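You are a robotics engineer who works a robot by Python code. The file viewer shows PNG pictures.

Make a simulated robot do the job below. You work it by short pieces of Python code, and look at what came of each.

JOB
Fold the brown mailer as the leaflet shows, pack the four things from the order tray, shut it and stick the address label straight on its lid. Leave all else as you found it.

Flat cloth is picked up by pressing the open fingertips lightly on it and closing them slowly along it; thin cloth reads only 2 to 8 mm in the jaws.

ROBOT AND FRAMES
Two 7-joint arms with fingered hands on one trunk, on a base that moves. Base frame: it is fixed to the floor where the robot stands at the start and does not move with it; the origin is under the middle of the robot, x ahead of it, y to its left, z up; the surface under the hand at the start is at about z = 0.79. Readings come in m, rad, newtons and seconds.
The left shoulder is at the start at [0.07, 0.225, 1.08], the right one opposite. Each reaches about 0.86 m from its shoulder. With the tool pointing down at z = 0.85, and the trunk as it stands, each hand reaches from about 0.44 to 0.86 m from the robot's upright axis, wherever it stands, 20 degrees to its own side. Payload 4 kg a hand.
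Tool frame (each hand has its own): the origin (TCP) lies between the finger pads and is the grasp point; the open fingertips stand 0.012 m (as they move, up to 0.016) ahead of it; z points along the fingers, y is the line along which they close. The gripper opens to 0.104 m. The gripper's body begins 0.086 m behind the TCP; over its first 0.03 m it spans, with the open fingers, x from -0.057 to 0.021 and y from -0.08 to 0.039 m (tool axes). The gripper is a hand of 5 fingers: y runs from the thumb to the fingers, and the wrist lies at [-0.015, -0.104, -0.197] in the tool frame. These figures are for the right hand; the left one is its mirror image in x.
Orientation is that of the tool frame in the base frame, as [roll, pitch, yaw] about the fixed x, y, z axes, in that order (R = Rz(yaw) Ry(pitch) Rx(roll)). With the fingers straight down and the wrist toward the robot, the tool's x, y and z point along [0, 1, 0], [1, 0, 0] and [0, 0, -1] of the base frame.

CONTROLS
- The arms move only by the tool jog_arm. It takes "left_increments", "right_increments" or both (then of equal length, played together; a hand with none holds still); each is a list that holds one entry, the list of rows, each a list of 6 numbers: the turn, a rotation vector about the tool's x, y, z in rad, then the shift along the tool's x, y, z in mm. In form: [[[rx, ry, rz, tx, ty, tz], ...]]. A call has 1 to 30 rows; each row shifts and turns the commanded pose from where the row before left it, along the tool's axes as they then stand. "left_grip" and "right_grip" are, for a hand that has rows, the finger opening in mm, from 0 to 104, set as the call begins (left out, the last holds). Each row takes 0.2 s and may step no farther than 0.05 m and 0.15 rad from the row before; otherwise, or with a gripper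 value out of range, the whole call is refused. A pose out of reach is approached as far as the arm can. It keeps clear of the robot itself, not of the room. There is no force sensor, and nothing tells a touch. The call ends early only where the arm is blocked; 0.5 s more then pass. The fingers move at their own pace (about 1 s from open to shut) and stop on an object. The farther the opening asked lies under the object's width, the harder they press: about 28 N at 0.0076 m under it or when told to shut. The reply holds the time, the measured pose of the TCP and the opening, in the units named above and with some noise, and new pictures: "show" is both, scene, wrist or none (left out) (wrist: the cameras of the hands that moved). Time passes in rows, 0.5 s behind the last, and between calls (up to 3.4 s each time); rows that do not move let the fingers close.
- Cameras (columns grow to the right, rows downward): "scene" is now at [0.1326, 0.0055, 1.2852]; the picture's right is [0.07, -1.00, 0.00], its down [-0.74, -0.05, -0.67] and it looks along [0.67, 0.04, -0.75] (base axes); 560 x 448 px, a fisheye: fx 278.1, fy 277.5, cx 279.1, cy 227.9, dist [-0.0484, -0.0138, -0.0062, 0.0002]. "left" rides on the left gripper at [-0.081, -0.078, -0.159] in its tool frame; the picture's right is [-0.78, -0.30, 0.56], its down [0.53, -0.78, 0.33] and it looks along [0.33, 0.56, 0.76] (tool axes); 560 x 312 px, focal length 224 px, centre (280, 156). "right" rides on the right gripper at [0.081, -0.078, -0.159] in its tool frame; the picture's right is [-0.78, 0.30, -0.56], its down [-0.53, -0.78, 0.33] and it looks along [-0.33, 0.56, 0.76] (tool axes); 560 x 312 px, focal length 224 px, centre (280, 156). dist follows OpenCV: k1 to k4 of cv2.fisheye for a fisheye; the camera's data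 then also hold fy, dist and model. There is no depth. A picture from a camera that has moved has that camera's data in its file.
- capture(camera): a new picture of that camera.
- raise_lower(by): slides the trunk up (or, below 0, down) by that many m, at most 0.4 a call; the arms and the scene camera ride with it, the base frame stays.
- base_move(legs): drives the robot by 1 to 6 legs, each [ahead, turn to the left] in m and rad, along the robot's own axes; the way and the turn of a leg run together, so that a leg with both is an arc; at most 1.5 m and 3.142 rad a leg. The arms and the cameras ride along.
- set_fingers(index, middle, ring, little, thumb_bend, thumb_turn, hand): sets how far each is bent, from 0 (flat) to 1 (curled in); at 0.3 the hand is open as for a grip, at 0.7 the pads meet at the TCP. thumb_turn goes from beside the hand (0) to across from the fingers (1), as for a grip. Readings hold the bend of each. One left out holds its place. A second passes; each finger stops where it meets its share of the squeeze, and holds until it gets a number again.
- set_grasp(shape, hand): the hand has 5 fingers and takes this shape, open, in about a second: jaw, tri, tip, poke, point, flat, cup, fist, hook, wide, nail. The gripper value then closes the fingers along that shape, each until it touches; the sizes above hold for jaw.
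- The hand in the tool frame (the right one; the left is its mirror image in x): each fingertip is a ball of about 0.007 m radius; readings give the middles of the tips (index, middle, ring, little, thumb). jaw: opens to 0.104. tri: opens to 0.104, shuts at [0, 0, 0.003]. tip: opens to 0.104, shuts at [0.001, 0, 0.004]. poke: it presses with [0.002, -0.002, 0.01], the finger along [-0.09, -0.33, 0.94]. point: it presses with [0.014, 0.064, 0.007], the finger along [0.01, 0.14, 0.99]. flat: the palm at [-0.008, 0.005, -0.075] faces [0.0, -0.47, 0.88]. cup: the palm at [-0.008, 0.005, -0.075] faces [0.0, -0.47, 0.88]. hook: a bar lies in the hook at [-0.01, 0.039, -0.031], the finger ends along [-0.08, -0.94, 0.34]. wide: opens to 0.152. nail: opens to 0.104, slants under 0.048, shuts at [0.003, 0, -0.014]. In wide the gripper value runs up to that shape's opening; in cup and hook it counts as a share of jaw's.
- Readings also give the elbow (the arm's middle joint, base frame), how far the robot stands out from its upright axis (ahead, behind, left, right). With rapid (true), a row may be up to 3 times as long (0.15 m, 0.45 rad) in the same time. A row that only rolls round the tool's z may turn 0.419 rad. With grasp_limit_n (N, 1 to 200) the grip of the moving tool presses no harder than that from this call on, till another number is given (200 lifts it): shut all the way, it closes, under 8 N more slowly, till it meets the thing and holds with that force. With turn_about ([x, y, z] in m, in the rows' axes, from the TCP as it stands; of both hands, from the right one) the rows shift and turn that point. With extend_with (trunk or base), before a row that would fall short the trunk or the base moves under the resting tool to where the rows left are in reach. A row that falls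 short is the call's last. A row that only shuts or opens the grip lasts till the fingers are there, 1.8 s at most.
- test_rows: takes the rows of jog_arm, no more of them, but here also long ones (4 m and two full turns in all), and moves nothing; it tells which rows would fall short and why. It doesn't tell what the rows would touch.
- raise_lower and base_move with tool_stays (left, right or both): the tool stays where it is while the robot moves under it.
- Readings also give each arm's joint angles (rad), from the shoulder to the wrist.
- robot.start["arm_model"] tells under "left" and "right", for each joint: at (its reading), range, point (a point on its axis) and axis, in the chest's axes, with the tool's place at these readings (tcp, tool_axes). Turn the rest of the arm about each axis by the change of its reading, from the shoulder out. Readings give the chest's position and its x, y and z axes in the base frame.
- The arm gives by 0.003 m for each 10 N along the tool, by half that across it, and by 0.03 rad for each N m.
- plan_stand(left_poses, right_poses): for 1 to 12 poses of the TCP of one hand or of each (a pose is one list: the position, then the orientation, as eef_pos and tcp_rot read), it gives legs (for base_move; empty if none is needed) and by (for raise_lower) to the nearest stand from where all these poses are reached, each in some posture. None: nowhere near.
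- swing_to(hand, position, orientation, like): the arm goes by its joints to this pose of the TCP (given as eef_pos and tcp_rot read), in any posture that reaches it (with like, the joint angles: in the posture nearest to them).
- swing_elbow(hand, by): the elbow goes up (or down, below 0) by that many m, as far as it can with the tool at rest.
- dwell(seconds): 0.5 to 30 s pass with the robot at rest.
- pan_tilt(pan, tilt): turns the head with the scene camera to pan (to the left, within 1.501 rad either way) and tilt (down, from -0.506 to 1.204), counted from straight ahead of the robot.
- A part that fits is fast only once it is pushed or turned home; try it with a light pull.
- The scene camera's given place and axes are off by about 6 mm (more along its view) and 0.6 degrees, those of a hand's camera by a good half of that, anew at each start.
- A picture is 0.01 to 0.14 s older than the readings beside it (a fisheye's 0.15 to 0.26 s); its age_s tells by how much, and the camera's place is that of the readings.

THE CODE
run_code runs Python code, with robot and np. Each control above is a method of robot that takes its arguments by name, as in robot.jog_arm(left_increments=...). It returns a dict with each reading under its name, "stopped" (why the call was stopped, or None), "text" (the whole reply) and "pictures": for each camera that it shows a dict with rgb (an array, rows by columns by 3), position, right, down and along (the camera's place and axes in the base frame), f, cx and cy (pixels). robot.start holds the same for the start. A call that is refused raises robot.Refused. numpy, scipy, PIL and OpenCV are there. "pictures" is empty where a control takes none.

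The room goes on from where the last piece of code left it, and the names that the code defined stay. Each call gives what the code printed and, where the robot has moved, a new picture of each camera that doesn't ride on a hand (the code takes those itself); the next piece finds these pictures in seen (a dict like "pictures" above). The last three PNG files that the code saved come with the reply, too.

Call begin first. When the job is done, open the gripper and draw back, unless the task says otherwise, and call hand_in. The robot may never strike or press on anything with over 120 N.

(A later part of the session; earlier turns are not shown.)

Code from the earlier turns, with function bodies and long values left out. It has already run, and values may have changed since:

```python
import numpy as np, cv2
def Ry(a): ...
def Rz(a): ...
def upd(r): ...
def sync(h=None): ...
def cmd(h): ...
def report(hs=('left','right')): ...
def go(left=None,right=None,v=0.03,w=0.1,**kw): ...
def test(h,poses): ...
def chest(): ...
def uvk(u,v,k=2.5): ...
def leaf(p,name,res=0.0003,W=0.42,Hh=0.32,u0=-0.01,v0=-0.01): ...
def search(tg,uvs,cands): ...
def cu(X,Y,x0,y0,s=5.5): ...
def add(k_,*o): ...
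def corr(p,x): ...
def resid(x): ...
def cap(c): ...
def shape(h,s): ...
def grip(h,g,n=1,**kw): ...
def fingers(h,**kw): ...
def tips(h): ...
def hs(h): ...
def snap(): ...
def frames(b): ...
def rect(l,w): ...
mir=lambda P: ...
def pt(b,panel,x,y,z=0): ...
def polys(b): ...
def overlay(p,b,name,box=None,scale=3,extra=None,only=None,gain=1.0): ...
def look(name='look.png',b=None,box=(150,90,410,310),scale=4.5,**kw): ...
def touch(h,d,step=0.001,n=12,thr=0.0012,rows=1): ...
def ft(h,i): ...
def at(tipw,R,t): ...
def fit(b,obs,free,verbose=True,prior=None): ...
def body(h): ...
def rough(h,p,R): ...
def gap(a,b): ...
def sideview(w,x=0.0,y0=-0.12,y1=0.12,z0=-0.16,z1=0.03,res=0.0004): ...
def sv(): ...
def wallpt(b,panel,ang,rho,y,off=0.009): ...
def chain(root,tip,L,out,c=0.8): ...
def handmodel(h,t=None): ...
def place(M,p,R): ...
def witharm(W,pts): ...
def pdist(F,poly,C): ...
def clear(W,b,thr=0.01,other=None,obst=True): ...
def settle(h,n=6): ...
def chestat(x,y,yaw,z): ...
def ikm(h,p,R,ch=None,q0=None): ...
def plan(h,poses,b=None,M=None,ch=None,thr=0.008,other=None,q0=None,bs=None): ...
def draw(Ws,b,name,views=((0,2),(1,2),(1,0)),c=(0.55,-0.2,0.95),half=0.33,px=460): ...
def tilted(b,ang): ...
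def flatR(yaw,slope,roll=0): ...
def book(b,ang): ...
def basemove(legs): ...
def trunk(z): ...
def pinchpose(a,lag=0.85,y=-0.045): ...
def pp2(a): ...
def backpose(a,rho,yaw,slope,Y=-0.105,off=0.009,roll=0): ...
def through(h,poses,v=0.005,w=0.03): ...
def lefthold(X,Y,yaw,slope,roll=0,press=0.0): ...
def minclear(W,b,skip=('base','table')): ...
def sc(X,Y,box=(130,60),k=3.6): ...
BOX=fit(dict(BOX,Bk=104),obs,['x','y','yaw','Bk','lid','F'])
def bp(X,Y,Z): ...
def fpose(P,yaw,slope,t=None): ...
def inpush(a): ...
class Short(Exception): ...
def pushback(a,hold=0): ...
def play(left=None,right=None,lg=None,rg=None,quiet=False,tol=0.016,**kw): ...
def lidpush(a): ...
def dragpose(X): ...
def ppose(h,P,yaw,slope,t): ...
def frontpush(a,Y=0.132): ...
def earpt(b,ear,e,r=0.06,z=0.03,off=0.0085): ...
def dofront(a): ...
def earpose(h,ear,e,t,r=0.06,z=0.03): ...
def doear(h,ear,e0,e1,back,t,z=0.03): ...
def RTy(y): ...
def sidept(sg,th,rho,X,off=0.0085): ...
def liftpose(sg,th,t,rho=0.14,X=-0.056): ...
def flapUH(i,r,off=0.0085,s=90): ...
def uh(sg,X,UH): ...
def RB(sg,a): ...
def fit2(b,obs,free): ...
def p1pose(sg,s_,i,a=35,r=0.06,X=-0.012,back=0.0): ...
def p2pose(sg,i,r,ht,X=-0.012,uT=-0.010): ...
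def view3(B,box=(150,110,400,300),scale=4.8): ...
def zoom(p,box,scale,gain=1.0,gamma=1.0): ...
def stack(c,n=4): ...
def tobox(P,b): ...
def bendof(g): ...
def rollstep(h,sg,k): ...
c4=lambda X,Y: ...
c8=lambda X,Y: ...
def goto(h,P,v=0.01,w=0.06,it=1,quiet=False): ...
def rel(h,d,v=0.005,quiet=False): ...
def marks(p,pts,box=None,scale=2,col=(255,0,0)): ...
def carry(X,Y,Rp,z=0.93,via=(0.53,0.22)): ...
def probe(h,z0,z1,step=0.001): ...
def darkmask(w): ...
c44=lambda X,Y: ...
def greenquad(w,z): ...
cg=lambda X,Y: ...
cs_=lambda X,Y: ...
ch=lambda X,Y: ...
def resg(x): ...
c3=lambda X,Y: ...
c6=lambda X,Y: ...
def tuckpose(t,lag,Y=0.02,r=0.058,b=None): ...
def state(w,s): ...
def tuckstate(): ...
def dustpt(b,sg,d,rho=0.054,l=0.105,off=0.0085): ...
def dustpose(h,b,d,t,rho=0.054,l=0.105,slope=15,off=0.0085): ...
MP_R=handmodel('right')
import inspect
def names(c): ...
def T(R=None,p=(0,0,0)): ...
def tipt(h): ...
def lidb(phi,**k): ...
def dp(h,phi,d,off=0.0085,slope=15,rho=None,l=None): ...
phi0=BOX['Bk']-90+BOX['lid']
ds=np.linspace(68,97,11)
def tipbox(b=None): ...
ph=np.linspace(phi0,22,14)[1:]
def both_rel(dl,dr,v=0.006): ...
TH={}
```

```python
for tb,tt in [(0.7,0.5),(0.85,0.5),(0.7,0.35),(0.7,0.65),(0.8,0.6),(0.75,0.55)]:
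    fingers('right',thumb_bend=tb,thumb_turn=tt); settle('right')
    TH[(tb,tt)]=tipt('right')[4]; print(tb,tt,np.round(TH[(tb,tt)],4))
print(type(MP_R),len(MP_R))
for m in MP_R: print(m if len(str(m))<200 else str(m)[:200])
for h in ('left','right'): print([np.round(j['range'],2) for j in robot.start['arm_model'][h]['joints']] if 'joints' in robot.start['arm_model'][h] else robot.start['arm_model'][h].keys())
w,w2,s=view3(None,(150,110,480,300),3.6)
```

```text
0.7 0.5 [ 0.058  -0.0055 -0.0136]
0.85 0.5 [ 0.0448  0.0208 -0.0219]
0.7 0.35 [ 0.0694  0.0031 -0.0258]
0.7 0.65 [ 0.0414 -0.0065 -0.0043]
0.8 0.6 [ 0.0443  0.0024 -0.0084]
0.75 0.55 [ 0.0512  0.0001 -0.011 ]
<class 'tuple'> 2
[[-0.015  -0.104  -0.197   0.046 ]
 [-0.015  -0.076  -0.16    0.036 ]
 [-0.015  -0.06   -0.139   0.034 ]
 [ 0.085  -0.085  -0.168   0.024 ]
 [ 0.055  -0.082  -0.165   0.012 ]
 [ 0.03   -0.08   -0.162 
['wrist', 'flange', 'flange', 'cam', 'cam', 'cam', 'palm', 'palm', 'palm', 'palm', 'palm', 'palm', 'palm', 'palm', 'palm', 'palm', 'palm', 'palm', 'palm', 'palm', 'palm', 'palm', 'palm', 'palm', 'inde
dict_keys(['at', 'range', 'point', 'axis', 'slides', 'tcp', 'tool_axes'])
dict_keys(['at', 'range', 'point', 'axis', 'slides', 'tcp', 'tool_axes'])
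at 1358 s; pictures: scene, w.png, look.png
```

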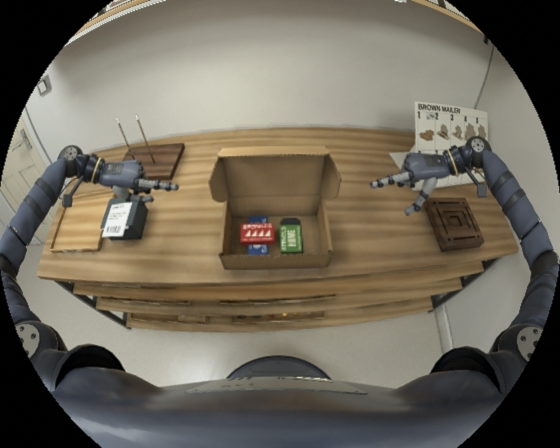

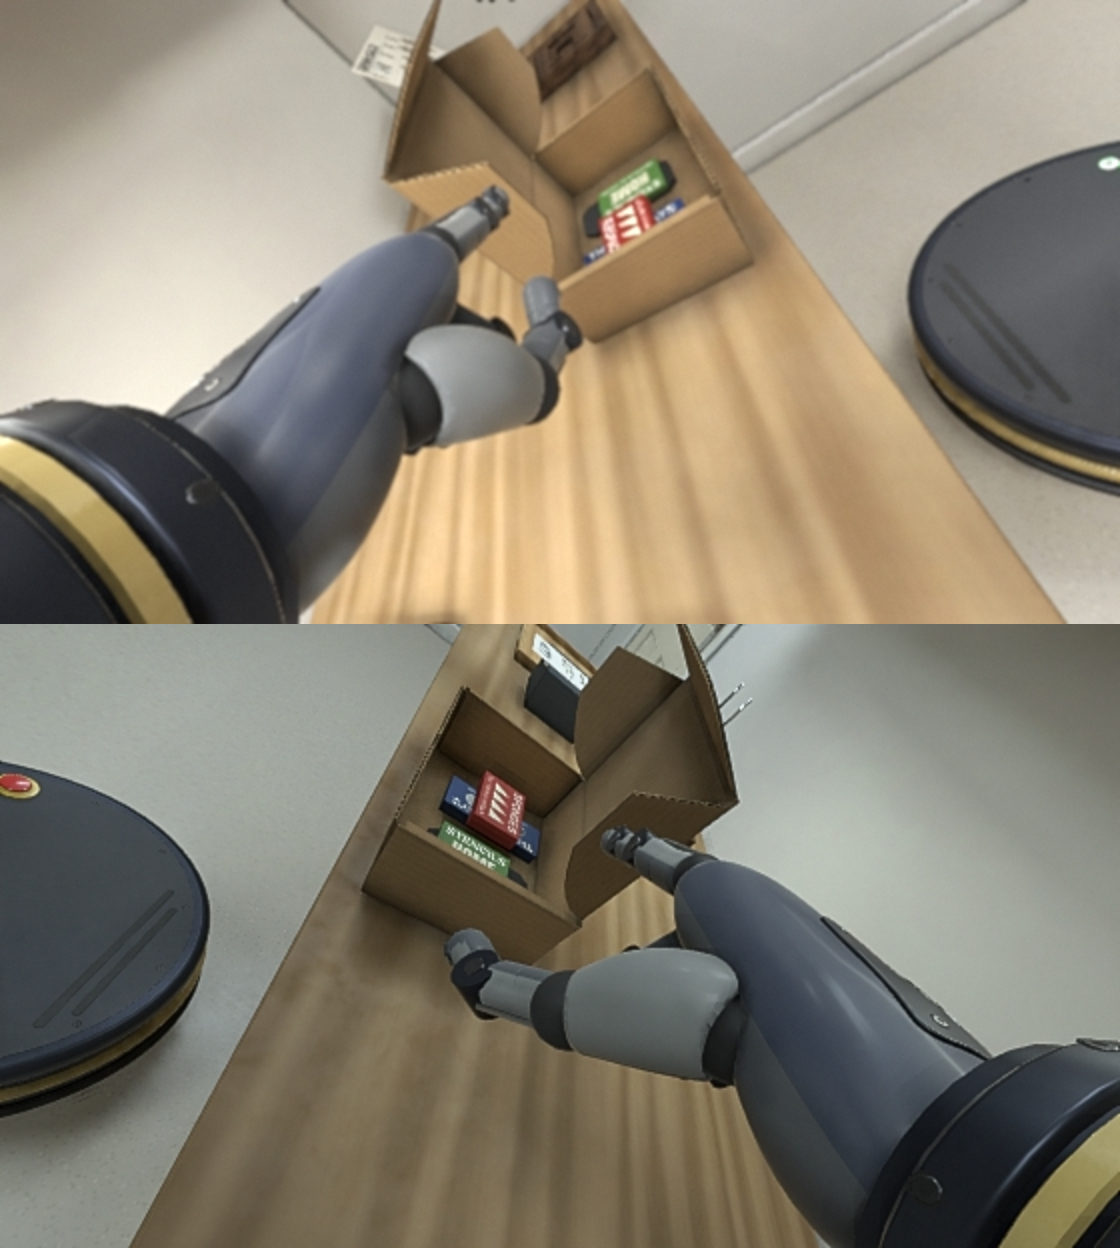

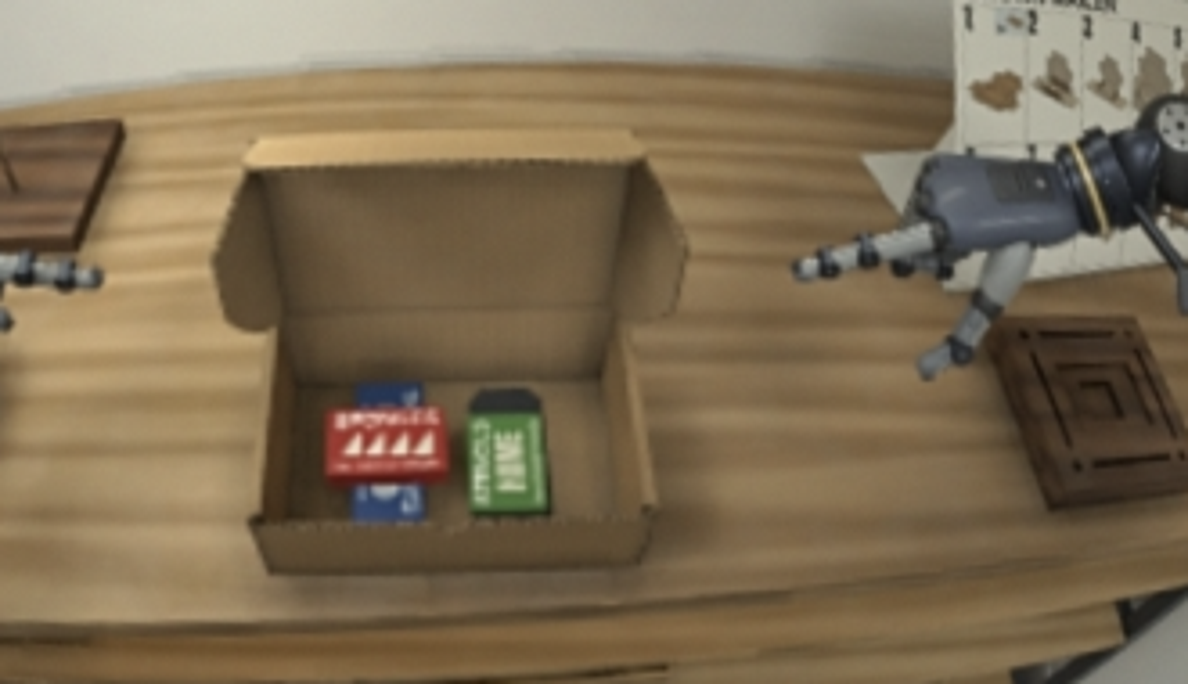

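```python
for h in ('left','right'):
    fingers(h,index=0.12); fingers(h,index=0.06,thumb_bend=0.68,thumb_turn=0.3); settle(h)
TI={h:tipt(h) for h in ('left','right')}
for h in TI: print(h,np.round(TI[h][[0,4]],4))
ML={h:handmodel(h) for h in TI}
def cpose(h,phi,d,yaw=7,slope=15,l=0.112,back=0.0,out=0.0,b=None,lag=0):
    """index tip on the lid's back, thumb tip on the dust flap"""
    b=dict(b or BOX); b['lid']=phi-(b['Bk']-90)
    sg=1 if h=='left' else -1
    Rb=Rz(b['yaw']); Rl=Rb@Ry(-phi)
    R=Rb@Ry(-(phi-lag))@flatR(-sg*(90+yaw),slope)
    I,Tt=TI[h][0],TI[h][4]
    dv=Rl.T@R@(I-Tt)       # lid frame: x backward, y left, z along lid
    depth=dv[0]-0.0085-back     # thumb centre's depth before the lid's mid plane
    dd=np.radians(d)
    rho=(depth+0.0085*np.cos(dd))/np.sin(dd)
    Pt=dustpt(b,sg,d,rho,l,0.0085)+Rb@np.array([0,sg*out,0])
    return at(Pt,R,Tt)
for h in TI:
    seq=[(phi0,72,0.02,0.03),(phi0,72,0.006,0),(phi0,97,0.003,0),(10,97,0,0),(30,97,0,0),(45,97,0,0),(58,95,0,0)]
    ps=[cpose(h,p_,d,back=bk,out=o_) for p_,d,bk,o_ in seq]
    print(test(h,ps))
    plan(h,ps,bs=[lidb(p_,dL=d,dR=d) for p_,d,_,_ in seq],M=ML[h],thr=0.008)
    P_,R_=ps[3]; print([np.round(tobox(P_+R_@TI[h][i],BOX),3) for i in (0,4)])
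```

```text
left [[-0.0103  0.0902 -0.0165]
 [-0.0741  0.0031 -0.03  ]]
right [[ 0.0104  0.0895 -0.0168]
 [ 0.0822 -0.0085 -0.0292]]
every row is in reach
left fingertips at the last pose, as now bent (base frame): [[0.51, -0.165, 0.946], [0.516, -0.065, 0.983], [0.52, -0.064, 0.999], [0.523, -0.064, 1.011], [0.491, -0.07, 0.898]]
0 [ 0.666 -0.046  0.954] ik 0.0 [ 1.27  0.39 -1.1   0.59  2.01 -1.55 -1.53] []
1 [ 0.651 -0.071  0.955] ik 0.0 [ 1.23  0.43 -1.1   0.77  2.   -1.48 -1.42] [(-0.5, 'thumbtip', 'dL'), (6.0, 'indextip', 'lid'), (6.5, 'index', 'lid'), (7.7, 'thumb', 'dL')]
2 [ 0.647 -0.089  0.955] ik 0.0 [ 1.22  0.42 -1.1   0.81  2.   -1.45 -1.38] [(-0.5, 'thumbtip', 'dL'), (3.0, 'indextip', 'lid'), (3.5, 'index', 'lid'), (5.9, 'thumb', 'dL')]
3 [ 0.624 -0.089  0.961] ik 0.0 [ 1.12  0.63 -1.08  1.27  1.91 -1.2  -1.33] [(-0.5, 'thumbtip', 'dL'), (-0.0, 'indextip', 'lid'), (0.5, 'index', 'lid'), (5.9, 'thumb', 'dL'), (6.0, 'index', 'tuck')]
4 [ 0.594 -0.088  0.961] ik 0.0 [ 0.98  0.83 -1.07  1.69  1.72 -0.86 -1.34] [(-0.5, 'thumbtip', 'dL'), (0.0, 'indextip', 'lid'), (0.5, 'index', 'lid'), (5.9, 'thumb', 'dL'), (6.0, 'index', 'tuck')]
5 [ 0.573 -0.087  0.954] ik 0.0 [ 0.86  0.95 -1.09  1.91  1.49 -0.6  -1.35] [(-0.5, 'thumbtip', 'dL'), (-0.0, 'indextip', 'lid'), (0.5, 'index', 'lid'), (5.9, 'thumb', 'dL'), (6.0, 'index', 'tuck')]
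6 [ 0.556 -0.085  0.943] ik 0.0 [ 0.72  1.01 -1.1   2.02  1.2  -0.37 -1.32] [(-0.5, 'thumbtip', 'dL'), (-0.0, 'indextip', 'lid'), (0.5, 'index', 'lid'), (6.0, 'index', 'tuck'), (6.1, 'thumb', 'dL')]
[array([0.076, 0.026, 0.202]), array([0.025, 0.121, 0.186])]
every row is in reach
right fingertips at the last pose, as now bent (base frame): [[0.508, -0.209, 0.947], [0.507, -0.309, 0.984], [0.51, -0.311, 1.0], [0.514, -0.311, 1.012], [0.481, -0.316, 0.892]]
0 [ 0.657 -0.341  0.957] ik 0.0 [ 1.29  0.27 -1.05  0.46  1.93 -1.59 -1.57] []
1 [ 0.644 -0.315  0.958] ik 0.0 [ 1.24  0.33 -1.04  0.68  1.93 -1.52 -1.44] [(-0.5, 'thumbtip', 'dR'), (6.0, 'indextip', 'lid'), (6.1, 'thumb', 'dR'), (6.4, 'index', 'lid')]
2 [ 0.641 -0.294  0.958] ik 0.0 [ 1.23  0.31 -1.05  0.73  1.93 -1.48 -1.39] [(-0.5, 'thumbtip', 'dR'), (3.0, 'indextip', 'lid'), (3.4, 'index', 'lid'), (3.4, 'thumb', 'dR'), (7.6, 'index', 'tuck')]
3 [ 0.617 -0.293  0.964] ik 0.0 [ 1.11  0.53 -1.03  1.22  1.85 -1.24 -1.32] [(-0.5, 'thumbtip', 'dR'), (-0.0, 'indextip', 'lid'), (0.4, 'index', 'lid'), (3.4, 'thumb', 'dR'), (4.7, 'index', 'tuck')]
4 [ 0.586 -0.292  0.964] ik 0.0 [ 0.97  0.73 -1.02  1.67  1.65 -0.92 -1.32] [(-0.5, 'thumbtip', 'dR'), (0.0, 'indextip', 'lid'), (0.4, 'index', 'lid'), (3.4, 'thumb', 'dR'), (4.7, 'index', 'tuck')]
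5 [ 0.564 -0.291  0.956] ik 0.0 [ 0.84  0.85 -1.04  1.89  1.43 -0.67 -1.33] [(-0.5, 'thumbtip', 'dR'), (0.0, 'indextip', 'lid'), (0.4, 'index', 'lid'), (3.4, 'thumb', 'dR'), (4.7, 'index', 'tuck')]
6 [ 0.547 -0.292  0.945] ik 0.0 [ 0.69  0.92 -1.04  2.01  1.17 -0.45 -1.34] [(-0.5, 'thumbtip', 'dR'), (0.0, 'indextip', 'lid'), (0.4, 'index', 'lid'), (3.7, 'thumb', 'dR'), (4.7, 'index', 'tuck')]
[array([ 0.075, -0.014,  0.205]), array([ 0.018, -0.12 ,  0.185])]
at 1367 s; pictures: scene
```

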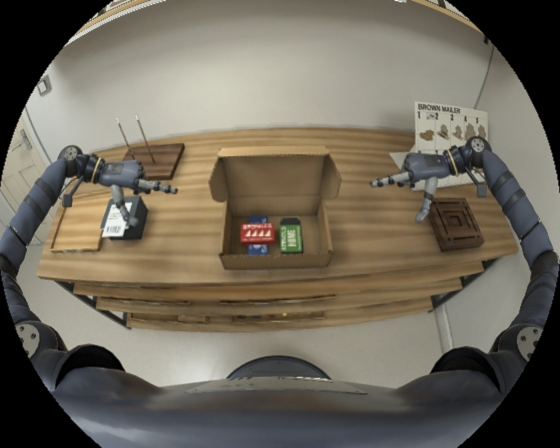

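```python
r=upd(robot.raise_lower(by=-0.05,tool_stays='both')); sync('left'); sync('right')
for h in ('left','right'):
    fingers(h,thumb_bend=0.9); fingers(h,thumb_bend=0.72,thumb_turn=0.27); settle(h)
TI={h:tipt(h) for h in ('left','right')}
for h in TI: print(h,np.round(TI[h][[0,4]],4))
ML={h:handmodel(h) for h in TI}
KW=dict(slope=8,l=0.108)
for h in TI:
    seq=[(phi0,72,0.02,0.12),(phi0,72,0.02,0.03),(phi0,72,0.006,0),(phi0,97,0.003,0),(10,97,0,0),(30,97,0,0),(45,97,0,0),(58,95,0,0)]
    ps=[cpose(h,p_,d,back=bk,out=o_,**KW) for p_,d,bk,o_ in seq]
    print(test(h,ps))
    plan(h,ps,bs=[lidb(p_,dL=d,dR=d) for p_,d,_,_ in seq],M=ML[h],thr=0.008)
    P_,R_=ps[4]; print([np.round(tobox(P_+R_@TI[h][i],BOX),3) for i in (0,4)])
report()
```

```text
left [[-0.0103  0.0902 -0.0165]
 [-0.0717  0.0095 -0.0318]]
right [[ 0.0104  0.0895 -0.0168]
 [ 0.0717  0.0095 -0.0326]]
every row is in reach
left fingertips at the last pose, as now bent (base frame): [[0.509, -0.159, 0.947], [0.526, -0.058, 0.977], [0.53, -0.056, 0.992], [0.533, -0.055, 1.005], [0.496, -0.07, 0.896]]
0 [0.668 0.045 0.947] ik 0.001 [ 1.4   0.36 -1.08  0.13  2.06 -1.84 -1.8 ] []
1 [ 0.665 -0.045  0.947] ik 0.0 [ 1.26  0.41 -0.93  0.61  1.99 -1.63 -1.49] []
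2 [ 0.65  -0.07   0.948] ik 0.0 [ 1.2   0.44 -0.92  0.8   2.   -1.56 -1.38] [(-0.5, 'thumbtip', 'dL'), (6.0, 'indextip', 'lid'), (6.6, 'index', 'lid')]
3 [ 0.646 -0.087  0.948] ik 0.0 [ 1.19  0.43 -0.93  0.84  1.99 -1.52 -1.35] [(-0.5, 'thumbtip', 'dL'), (3.0, 'indextip', 'lid'), (3.6, 'index', 'lid'), (6.7, 'thumb', 'dL')]
4 [ 0.625 -0.087  0.954] ik 0.0 [ 1.07  0.61 -0.89  1.25  1.94 -1.32 -1.35] [(-0.5, 'thumbtip', 'dL'), (-0.0, 'indextip', 'lid'), (0.6, 'index', 'lid'), (6.7, 'thumb', 'dL'), (7.6, 'index', 'tuck')]
5 [ 0.597 -0.086  0.954] ik 0.0 [ 0.9   0.79 -0.84  1.65  1.81 -1.03 -1.44] [(-0.5, 'thumbtip', 'dL'), (-0.0, 'indextip', 'lid'), (0.6, 'index', 'lid'), (6.7, 'thumb', 'dL'), (7.6, 'index', 'tuck')]
6 [ 0.577 -0.085  0.948] ik 0.0 [ 0.75  0.89 -0.8   1.87  1.7  -0.8  -1.56] [(-0.5, 'thumbtip', 'dL'), (-0.0, 'indextip', 'lid'), (0.6, 'index', 'lid'), (6.7, 'thumb', 'dL'), (7.6, 'index', 'tuck')]
7 [ 0.562 -0.083  0.939] ik 0.0 [ 0.59  0.96 -0.78  1.99  1.61 -0.59 -1.71] [(-0.5, 'thumbtip', 'dL'), (-0.0, 'indextip', 'lid'), (0.6, 'index', 'lid'), (6.9, 'thumb', 'dL'), (7.6, 'index', 'tuck')]
[array([0.075, 0.033, 0.205]), array([0.027, 0.121, 0.183])]
right hand would fall short: row 1 (row 1: the arm is stretched; short by 0.008 m and 0.017 rad; another posture of the arm reaches the last pose; with extend_with the robot looks for a place from which the rows are in reach)
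right fingertips at the last pose, as now bent (base frame): [[0.507, -0.229, 0.948], [0.517, -0.331, 0.977], [0.521, -0.333, 0.993], [0.525, -0.334, 1.005], [0.488, -0.316, 0.896]]
0 [ 0.652 -0.442  0.946] ik 0.01 [ 1.49  0.43 -1.88  0.36 -0.31  1.68  1.34] []
1 [ 0.655 -0.352  0.946] ik 0.0 [ 1.5   0.34 -1.88  0.47 -0.3   1.52  1.44] []
2 [ 0.642 -0.326  0.947] ik 0.0 [ 1.53  0.41 -1.88  0.7  -0.31  1.38  1.49] [(-0.5, 'thumbtip', 'dR'), (6.0, 'indextip', 'lid'), (6.5, 'index', 'lid')]
3 [ 0.639 -0.309  0.947] ik 0.0 [ 1.54  0.4  -1.88  0.75 -0.31  1.33  1.51] [(-0.5, 'thumbtip', 'dR'), (3.0, 'indextip', 'lid'), (3.5, 'index', 'lid'), (6.9, 'thumb', 'dR')]
4 [ 0.618 -0.308  0.953] ik 0.0 [ 1.61  0.62 -1.89  1.19 -0.4   1.    1.43] [(-0.5, 'thumbtip', 'dR'), (0.0, 'indextip', 'lid'), (0.5, 'index', 'lid'), (6.9, 'thumb', 'dR'), (7.4, 'index', 'tuck')]
5 [ 0.591 -0.307  0.954] ik 0.0 [ 1.62  0.83 -1.88  1.61 -0.54  0.62  1.27] [(-0.5, 'thumbtip', 'dR'), (0.0, 'indextip', 'lid'), (0.5, 'index', 'lid'), (6.9, 'thumb', 'dR'), (7.4, 'index', 'tuck')]
6 [ 0.571 -0.306  0.948] ik 0.0 [ 1.56  0.95 -1.87  1.83 -0.66  0.36  1.1 ] [(-0.5, 'thumbtip', 'dR'), (-0.0, 'indextip', 'lid'), (0.5, 'index', 'lid'), (6.9, 'thumb', 'dR'), (7.4, 'index', 'tuck')]
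7 [ 0.555 -0.307  0.939] ik 0.0 [ 1.4   1.03 -1.79  1.95 -0.74  0.18  0.89] [(-0.5, 'thumbtip', 'dR'), (-0.0, 'indextip', 'lid'), (0.5, 'index', 'lid'), (7.1, 'thumb', 'dR'), (7.4, 'index', 'tuck')]
[array([ 0.075, -0.034,  0.204]), array([ 0.027, -0.121,  0.183])]
left p [0.5266 0.1035 0.9656] err mm [ 0.2 -0.1 -0.6] deg [0. 0. 0.] w 0.0881 q [ 1.    1.22 -0.97  1.6   2.19 -1.26 -1.22]
right p [ 0.5158 -0.4895  0.9675] err mm [-0.9 -0.4  0.3] deg [0. 0. 0.] w 0.0884 q [ 0.99  1.11 -0.9   1.54  2.11 -1.33 -1.18]
at 1376 s; pictures: scene
```

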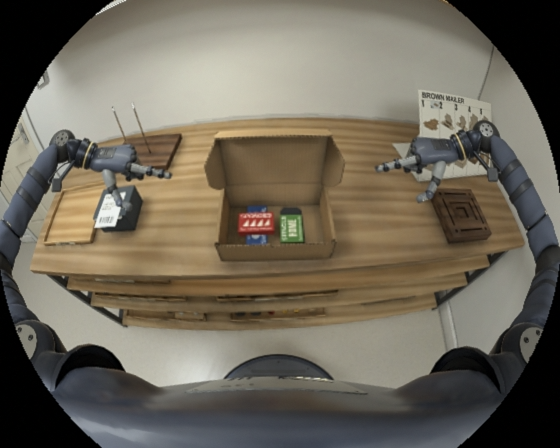

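```python
r=upd(robot.dwell(seconds=0.5)); print(r['text'][:2500])
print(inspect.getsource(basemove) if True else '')
```

```text
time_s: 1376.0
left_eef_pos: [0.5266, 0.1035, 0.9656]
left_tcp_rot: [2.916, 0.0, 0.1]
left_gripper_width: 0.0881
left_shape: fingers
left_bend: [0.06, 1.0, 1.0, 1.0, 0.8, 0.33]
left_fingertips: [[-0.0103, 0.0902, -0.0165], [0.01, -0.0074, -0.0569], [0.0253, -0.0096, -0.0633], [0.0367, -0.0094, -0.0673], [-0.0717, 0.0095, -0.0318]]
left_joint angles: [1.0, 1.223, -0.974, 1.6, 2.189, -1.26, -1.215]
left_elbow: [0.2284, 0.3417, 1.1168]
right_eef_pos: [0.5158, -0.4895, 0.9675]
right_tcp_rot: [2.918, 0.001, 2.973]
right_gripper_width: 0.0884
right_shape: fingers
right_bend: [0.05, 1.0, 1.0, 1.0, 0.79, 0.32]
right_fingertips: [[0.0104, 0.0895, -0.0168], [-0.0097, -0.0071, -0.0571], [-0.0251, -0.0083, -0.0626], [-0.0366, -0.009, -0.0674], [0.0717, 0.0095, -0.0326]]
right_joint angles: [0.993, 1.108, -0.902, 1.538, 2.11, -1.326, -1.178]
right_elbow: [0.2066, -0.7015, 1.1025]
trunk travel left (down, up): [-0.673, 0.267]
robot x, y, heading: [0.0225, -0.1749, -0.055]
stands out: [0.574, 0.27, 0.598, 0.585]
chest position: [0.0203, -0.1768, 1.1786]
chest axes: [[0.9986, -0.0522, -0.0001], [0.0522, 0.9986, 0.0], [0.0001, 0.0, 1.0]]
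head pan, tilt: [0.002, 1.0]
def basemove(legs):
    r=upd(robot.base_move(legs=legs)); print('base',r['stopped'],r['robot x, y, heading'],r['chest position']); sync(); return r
at 1376 s; pictures: scene
```

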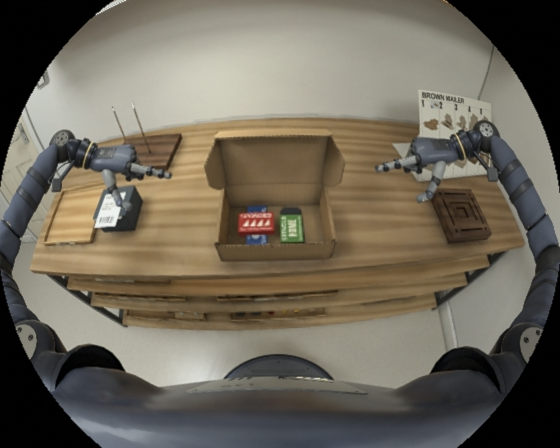

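```python
basemove([[0.045,0.0]])
ok=True
for h in TI:
    seq=[(phi0,72,0.02,0.12),(phi0,72,0.02,0.03),(phi0,72,0.006,0),(phi0,97,0.003,0),(10,97,0,0),(30,97,0,0),(45,97,0,0),(58,95,0,0)]
    ps=[cpose(h,p_,d,back=bk,out=o_,**KW) for p_,d,bk,o_ in seq]
    t_=test(h,ps); print(t_); ok&=t_.startswith('every')
    plan(h,ps,bs=[lidb(p_,dL=d,dR=d) for p_,d,_,_ in seq],M=ML[h],thr=-0.002)
if ok:
    go(left=cpose('left',phi0,72,back=0.02,out=0.13,**KW),right=cpose('right',phi0,72,back=0.02,out=0.13,**KW),v=0.01,w=0.05)
w,w2,s=view3(dict(BOX,dL=74,dR=70),(140,100,420,290),4.2)
```

```text
base None [0.0673, -0.1816, -0.054] [0.0638, -0.18, 1.1798]
every row is in reach
left fingertips at the last pose, as now bent (base frame): [[0.509, -0.158, 0.947], [0.526, -0.057, 0.977], [0.53, -0.055, 0.993], [0.534, -0.054, 1.005], [0.497, -0.069, 0.896]]
0 [0.668 0.045 0.947] ik 0.0 [ 1.2   0.69 -1.02  0.83  2.16 -1.65 -1.51] []
1 [ 0.665 -0.045  0.947] ik 0.0 [ 1.18  0.61 -1.04  1.    2.14 -1.48 -1.36] []
2 [ 0.65  -0.07   0.948] ik 0.0 [ 1.15  0.63 -1.05  1.12  2.13 -1.41 -1.29] []
3 [ 0.646 -0.087  0.948] ik 0.0 [ 1.15  0.61 -1.05  1.15  2.12 -1.38 -1.26] []
4 [ 0.625 -0.087  0.954] ik 0.0 [ 1.07  0.76 -1.02  1.48  2.04 -1.17 -1.29] []
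5 [ 0.597 -0.086  0.954] ik 0.0 [ 0.94  0.94 -0.98  1.83  1.88 -0.88 -1.39] []
6 [ 0.577 -0.085  0.948] ik 0.0 [ 0.8   1.05 -0.97  2.03  1.73 -0.63 -1.5 ] []
7 [ 0.562 -0.083  0.939] ik 0.0 [ 0.67  1.13 -0.98  2.14  1.59 -0.4  -1.63] []
every row is in reach
right fingertips at the last pose, as now bent (base frame): [[0.509, -0.228, 0.946], [0.519, -0.33, 0.976], [0.523, -0.332, 0.992], [0.527, -0.333, 1.004], [0.49, -0.316, 0.895]]
0 [ 0.652 -0.442  0.946] ik 0.0 [ 1.21  0.59 -0.97  0.76  2.09 -1.69 -1.53] []
1 [ 0.655 -0.352  0.946] ik 0.0 [ 1.18  0.52 -0.99  0.94  2.07 -1.52 -1.37] []
2 [ 0.642 -0.326  0.947] ik 0.0 [ 1.15  0.54 -0.99  1.06  2.06 -1.46 -1.29] []
3 [ 0.639 -0.309  0.947] ik 0.0 [ 1.14  0.52 -1.    1.09  2.05 -1.42 -1.26] []
4 [ 0.618 -0.308  0.953] ik 0.0 [ 1.05  0.67 -0.97  1.43  1.98 -1.23 -1.28] []
5 [ 0.591 -0.307  0.954] ik 0.0 [ 0.91  0.85 -0.93  1.79  1.82 -0.94 -1.38] []
6 [ 0.571 -0.306  0.948] ik 0.0 [ 0.77  0.95 -0.91  1.99  1.68 -0.71 -1.49] []
7 [ 0.555 -0.307  0.939] ik 0.0 [ 0.63  1.03 -0.91  2.11  1.56 -0.5  -1.63] []
left p [0.6682 0.0547 0.9474] err mm [ 0.3 -0.3  0.6] deg [ 0.2  0.1 -0.1] w 0.0881 q [ 1.2   0.69 -1.    0.81  2.14 -1.68 -1.52]
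right p [ 0.6521 -0.45    0.9447] err mm [ 0.2  1.6 -1.4] deg [-0.3  0.2 -0.2] w 0.0884 q [ 1.21  0.59 -0.95  0.73  2.07 -1.71 -1.54]
at 1380 s; pictures: scene, w.png, look.png
```

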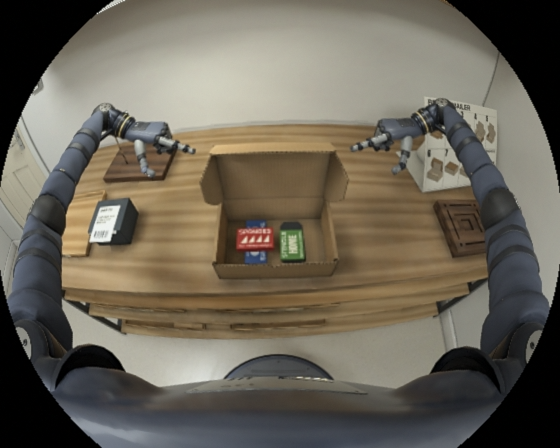

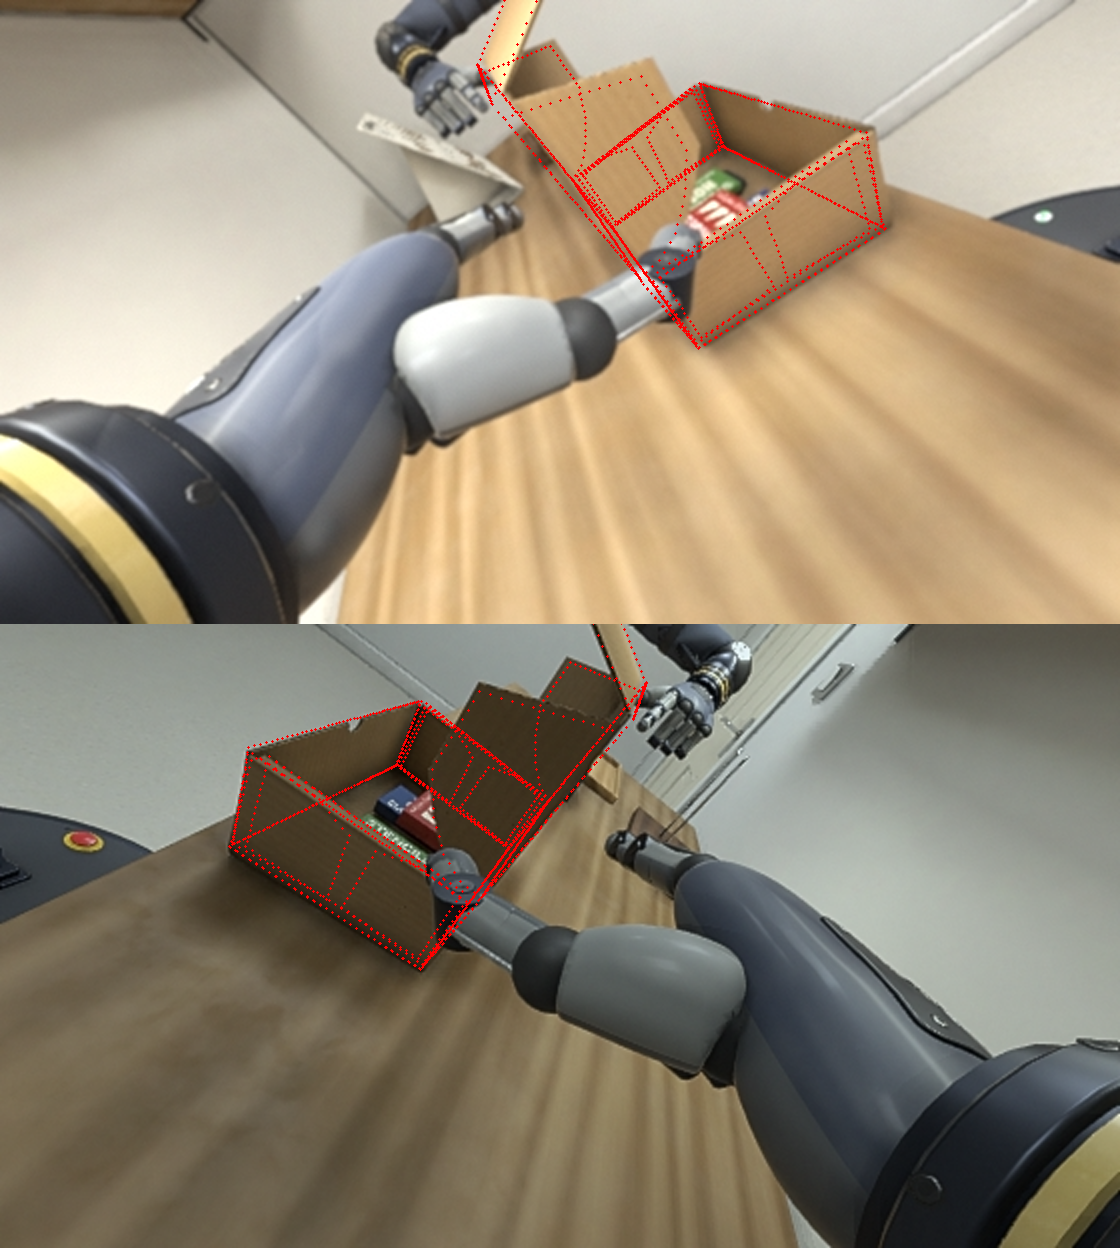

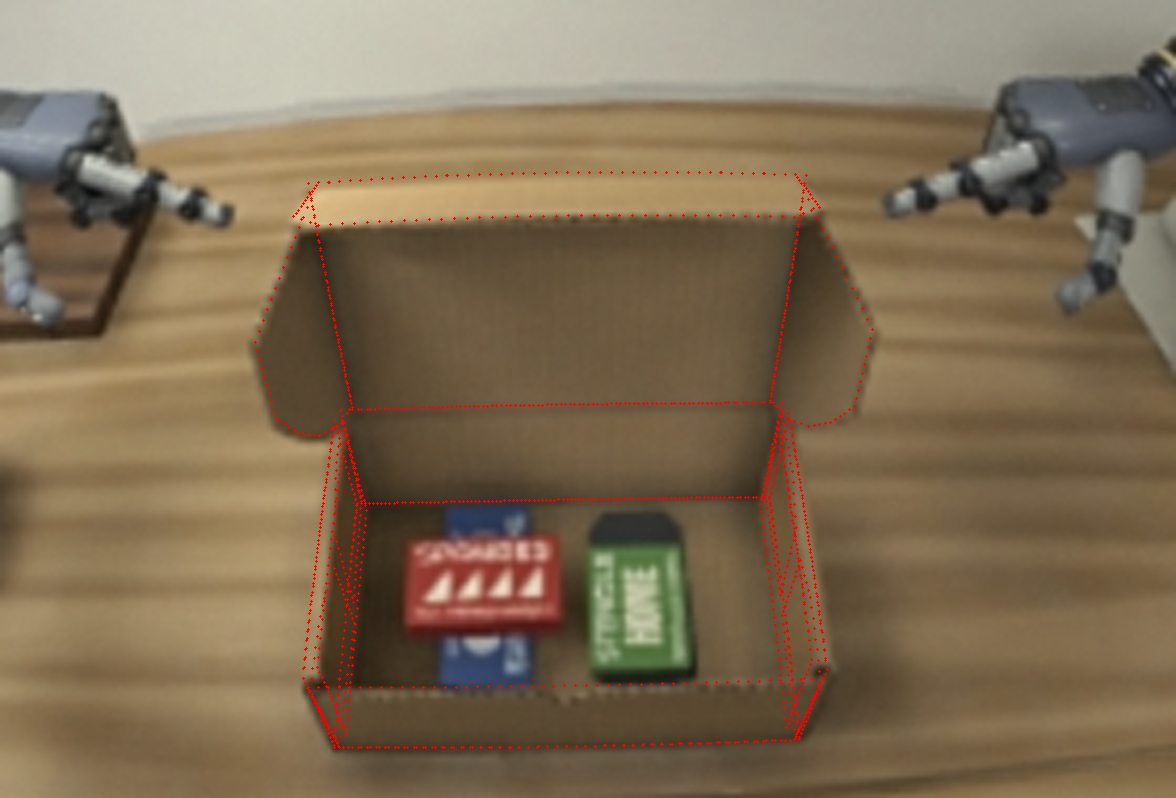

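```python
def both(f): return dict(left=f('left'),right=f('right'))
go(**both(lambda h:cpose(h,phi0,72,back=0.018,out=0.025,**KW)),v=0.008,w=0.05)
go(**both(lambda h:cpose(h,phi0,72,back=0.004,out=0.004,**KW)),v=0.004,w=0.05)
ds=np.linspace(72,97,9)
play(**both(lambda h:[cpose(h,phi0,d,back=0.003,**KW) for d in ds]),quiet=True)
def tb2(b=None):
    for h in ('left','right'):
        tt=tips(h); print(h,'index',np.round(tobox(tt[0],b or BOX),4),'thumb',np.round(tobox(tt[4],b or BOX),4),'thumb tool',np.round(tipt(h)[4],4),'index tool',np.round(tipt(h)[0],4))
tb2()
ph=np.linspace(phi0,12,10)[1:]
play(**both(lambda h:[cpose(h,p_,97,**KW) for p_ in ph]),quiet=True)
report(); tb2()
w,w2,s=view3(lidb(12,dL=97,dR=97),(140,100,420,290),4.2)
```

```text
left p [ 0.6633 -0.0499  0.9467] err mm [ 0.7 -0.7 -0.3] deg [ 0.1  0.2 -0.3] w 0.0881 q [ 1.17  0.61 -1.03  1.02  2.12 -1.48 -1.34]
right p [ 0.6551 -0.3462  0.9449] err mm [ 1.9  1.1 -1.3] deg [-0.3  0.3 -0.2] w 0.0884 q [ 1.16  0.52 -0.96  0.96  2.04 -1.52 -1.34]
left p [ 0.6487 -0.0658  0.948 ] err mm [ 0.6 -0.6  0.1] deg [ 0.3  0.1 -0.2] w 0.0881 q [ 1.14  0.63 -1.02  1.13  2.11 -1.42 -1.28]
right p [ 0.6411 -0.3309  0.9473] err mm [ 1.3 -0.5  0.2] deg [-0.3  0.2 -0.3] w 0.0884 q [ 1.14  0.55 -0.98  1.07  2.06 -1.46 -1.28]
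left index [0.1071 0.0347 0.2057] thumb [0.0534 0.1329 0.1945] thumb tool [-0.076   0.0003 -0.0343] index tool [-0.0112  0.0906 -0.0171]
right index [ 0.1098 -0.0341  0.2033] thumb [ 0.0527 -0.1351  0.1933] thumb tool [ 0.0785 -0.0031 -0.0355] index tool [ 0.0104  0.0895 -0.0168]
left p [ 0.6234 -0.0852  0.953 ] err mm [ 1.   1.3 -1.4] deg [-0.1  0.2 -0.3] w 0.0943 q [ 1.06  0.78 -1.01  1.52  2.02 -1.16 -1.3 ]
right p [ 0.6177 -0.3082  0.9545] err mm [ 2.  -0.7  0.8] deg [-0.3  0.3  0.2] w 0.1122 q [ 1.05  0.69 -0.96  1.48  1.96 -1.21 -1.29]
left index [0.0663 0.0349 0.2053] thumb [0.0227 0.1304 0.1776] thumb tool [-0.075   0.0025 -0.033 ] index tool [-0.0149  0.092  -0.0195]
right index [ 0.0725 -0.0348  0.2051] thumb [ 0.0251 -0.1483  0.1737] thumb tool [ 0.0775 -0.0172 -0.034 ] index tool [ 0.0108  0.0896 -0.018 ]
at 1390 s; pictures: scene, w.png, look.png
```

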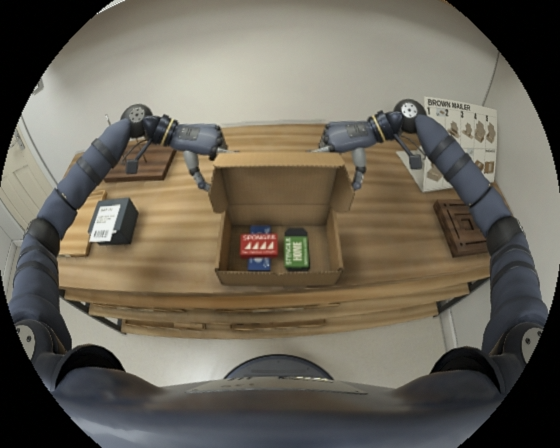

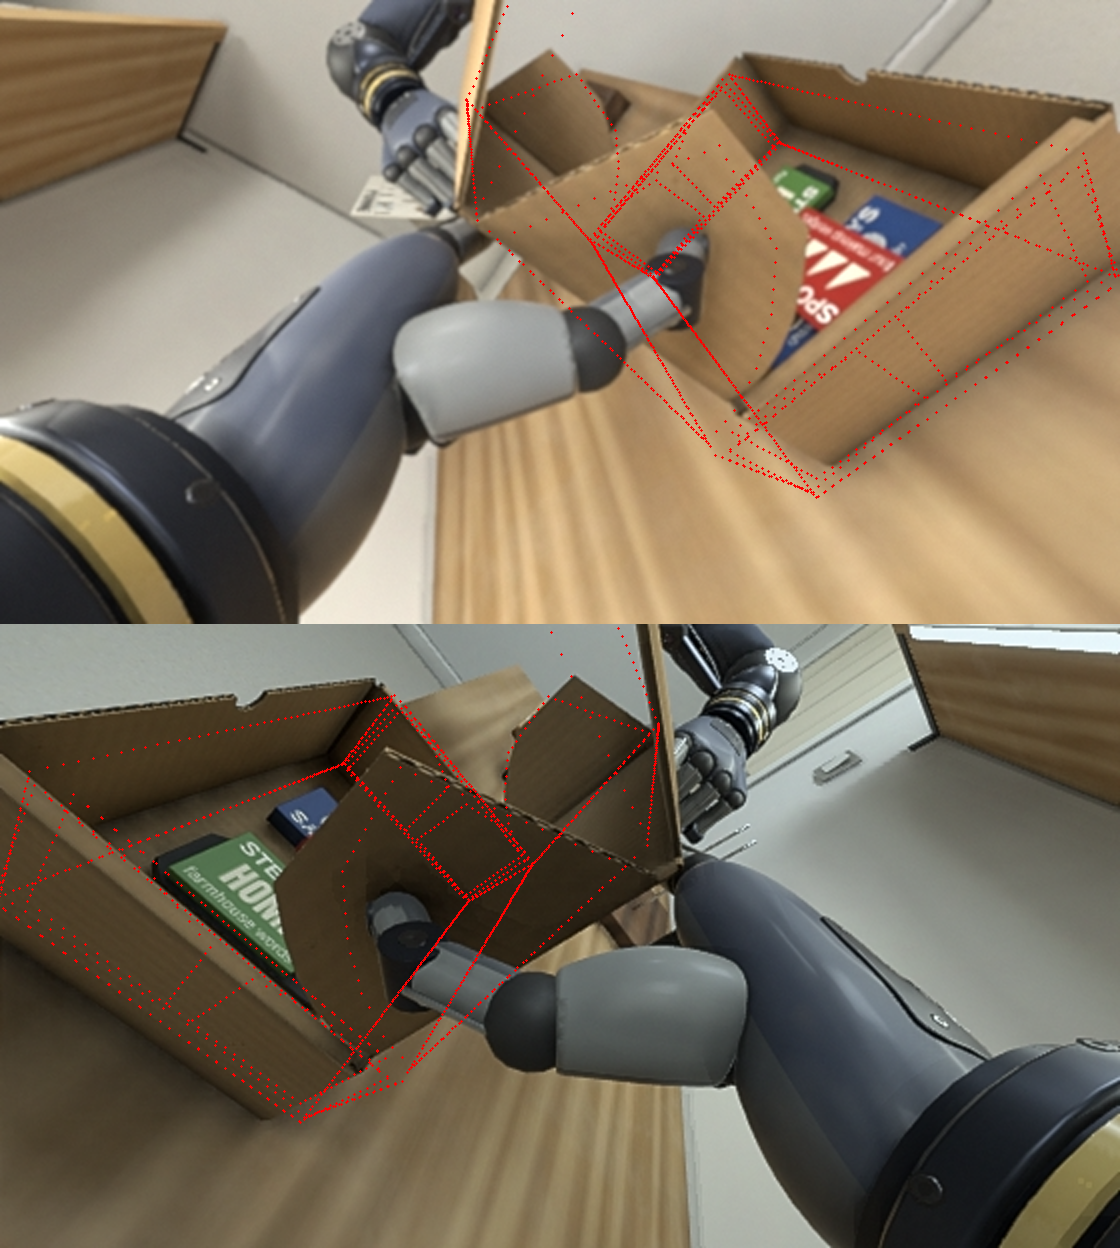

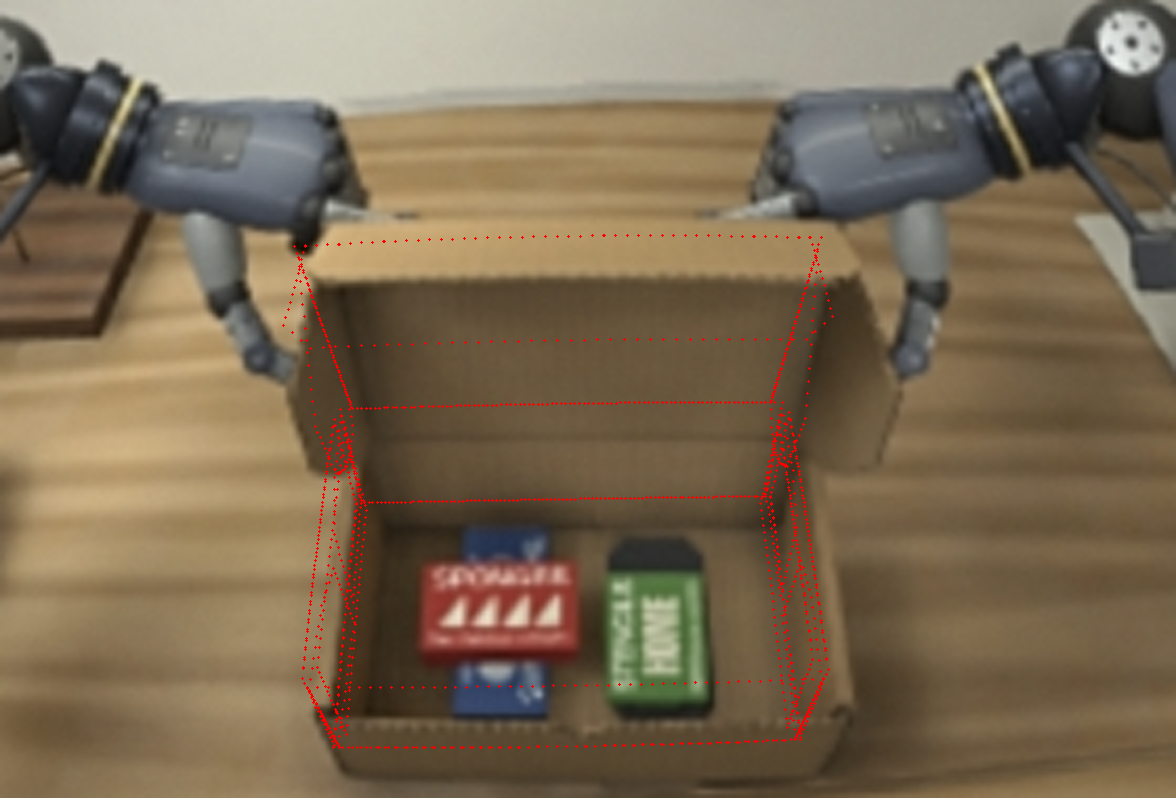

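```python
def relb(d,v=0.004):
    go(**both(lambda h:(cmd(h)[0]+Rz(BOX['yaw'])@np.array([d[0],d[1]*(1 if h=='left' else -1),d[2]]),cmd(h)[1])),v=v)
relb((0.014,0.012,0),0.002)
relb((0.016,0.03,0),0.004)
relb((0.005,0.09,0.0),0.008)
BT=dict(BOX,x=BOX['x']-0.02,y=BOX['y']-0.008,dL=74,dR=70)
w,w2,s=view3(BT,(140,100,420,290),4.2)
```

```text
left p [ 0.6386 -0.0752  0.9538] err mm [ 1.8 -0.2 -0.6] deg [ 0.   0.2 -0.3] w 0.0943 q [ 1.07  0.76 -1.    1.44  2.04 -1.2  -1.34]
right p [ 0.6309 -0.3207  0.9531] err mm [ 1.6 -0.8 -0.6] deg [-0.3  0.3  0.2] w 0.1088 q [ 1.06  0.67 -0.95  1.4   1.97 -1.25 -1.34]
left p [ 0.6536 -0.0464  0.9557] err mm [-0.2 -0.9  1.3] deg [ 0.   0.2 -0.3] w 0.0943 q [ 1.1   0.77 -1.    1.34  2.09 -1.26 -1.43]
right p [ 0.6443 -0.3509  0.9539] err mm [-0.  -0.5  0.2] deg [-0.3  0.3  0.2] w 0.1088 q [ 1.08  0.67 -0.93  1.29  2.   -1.32 -1.41]
left p [0.6622 0.0443 0.9552] err mm [ 0.6 -0.   0.8] deg [-0.   0.2 -0.2] w 0.0943 q [ 1.09  0.85 -0.93  1.18  2.13 -1.44 -1.59]
right p [ 0.6476 -0.4406  0.9547] err mm [ 1.1 -0.1  1. ] deg [-0.3  0.3  0.3] w 0.1088 q [ 1.09  0.76 -0.88  1.13  2.06 -1.49 -1.58]
at 1398 s; pictures: scene, w.png, look.png
```

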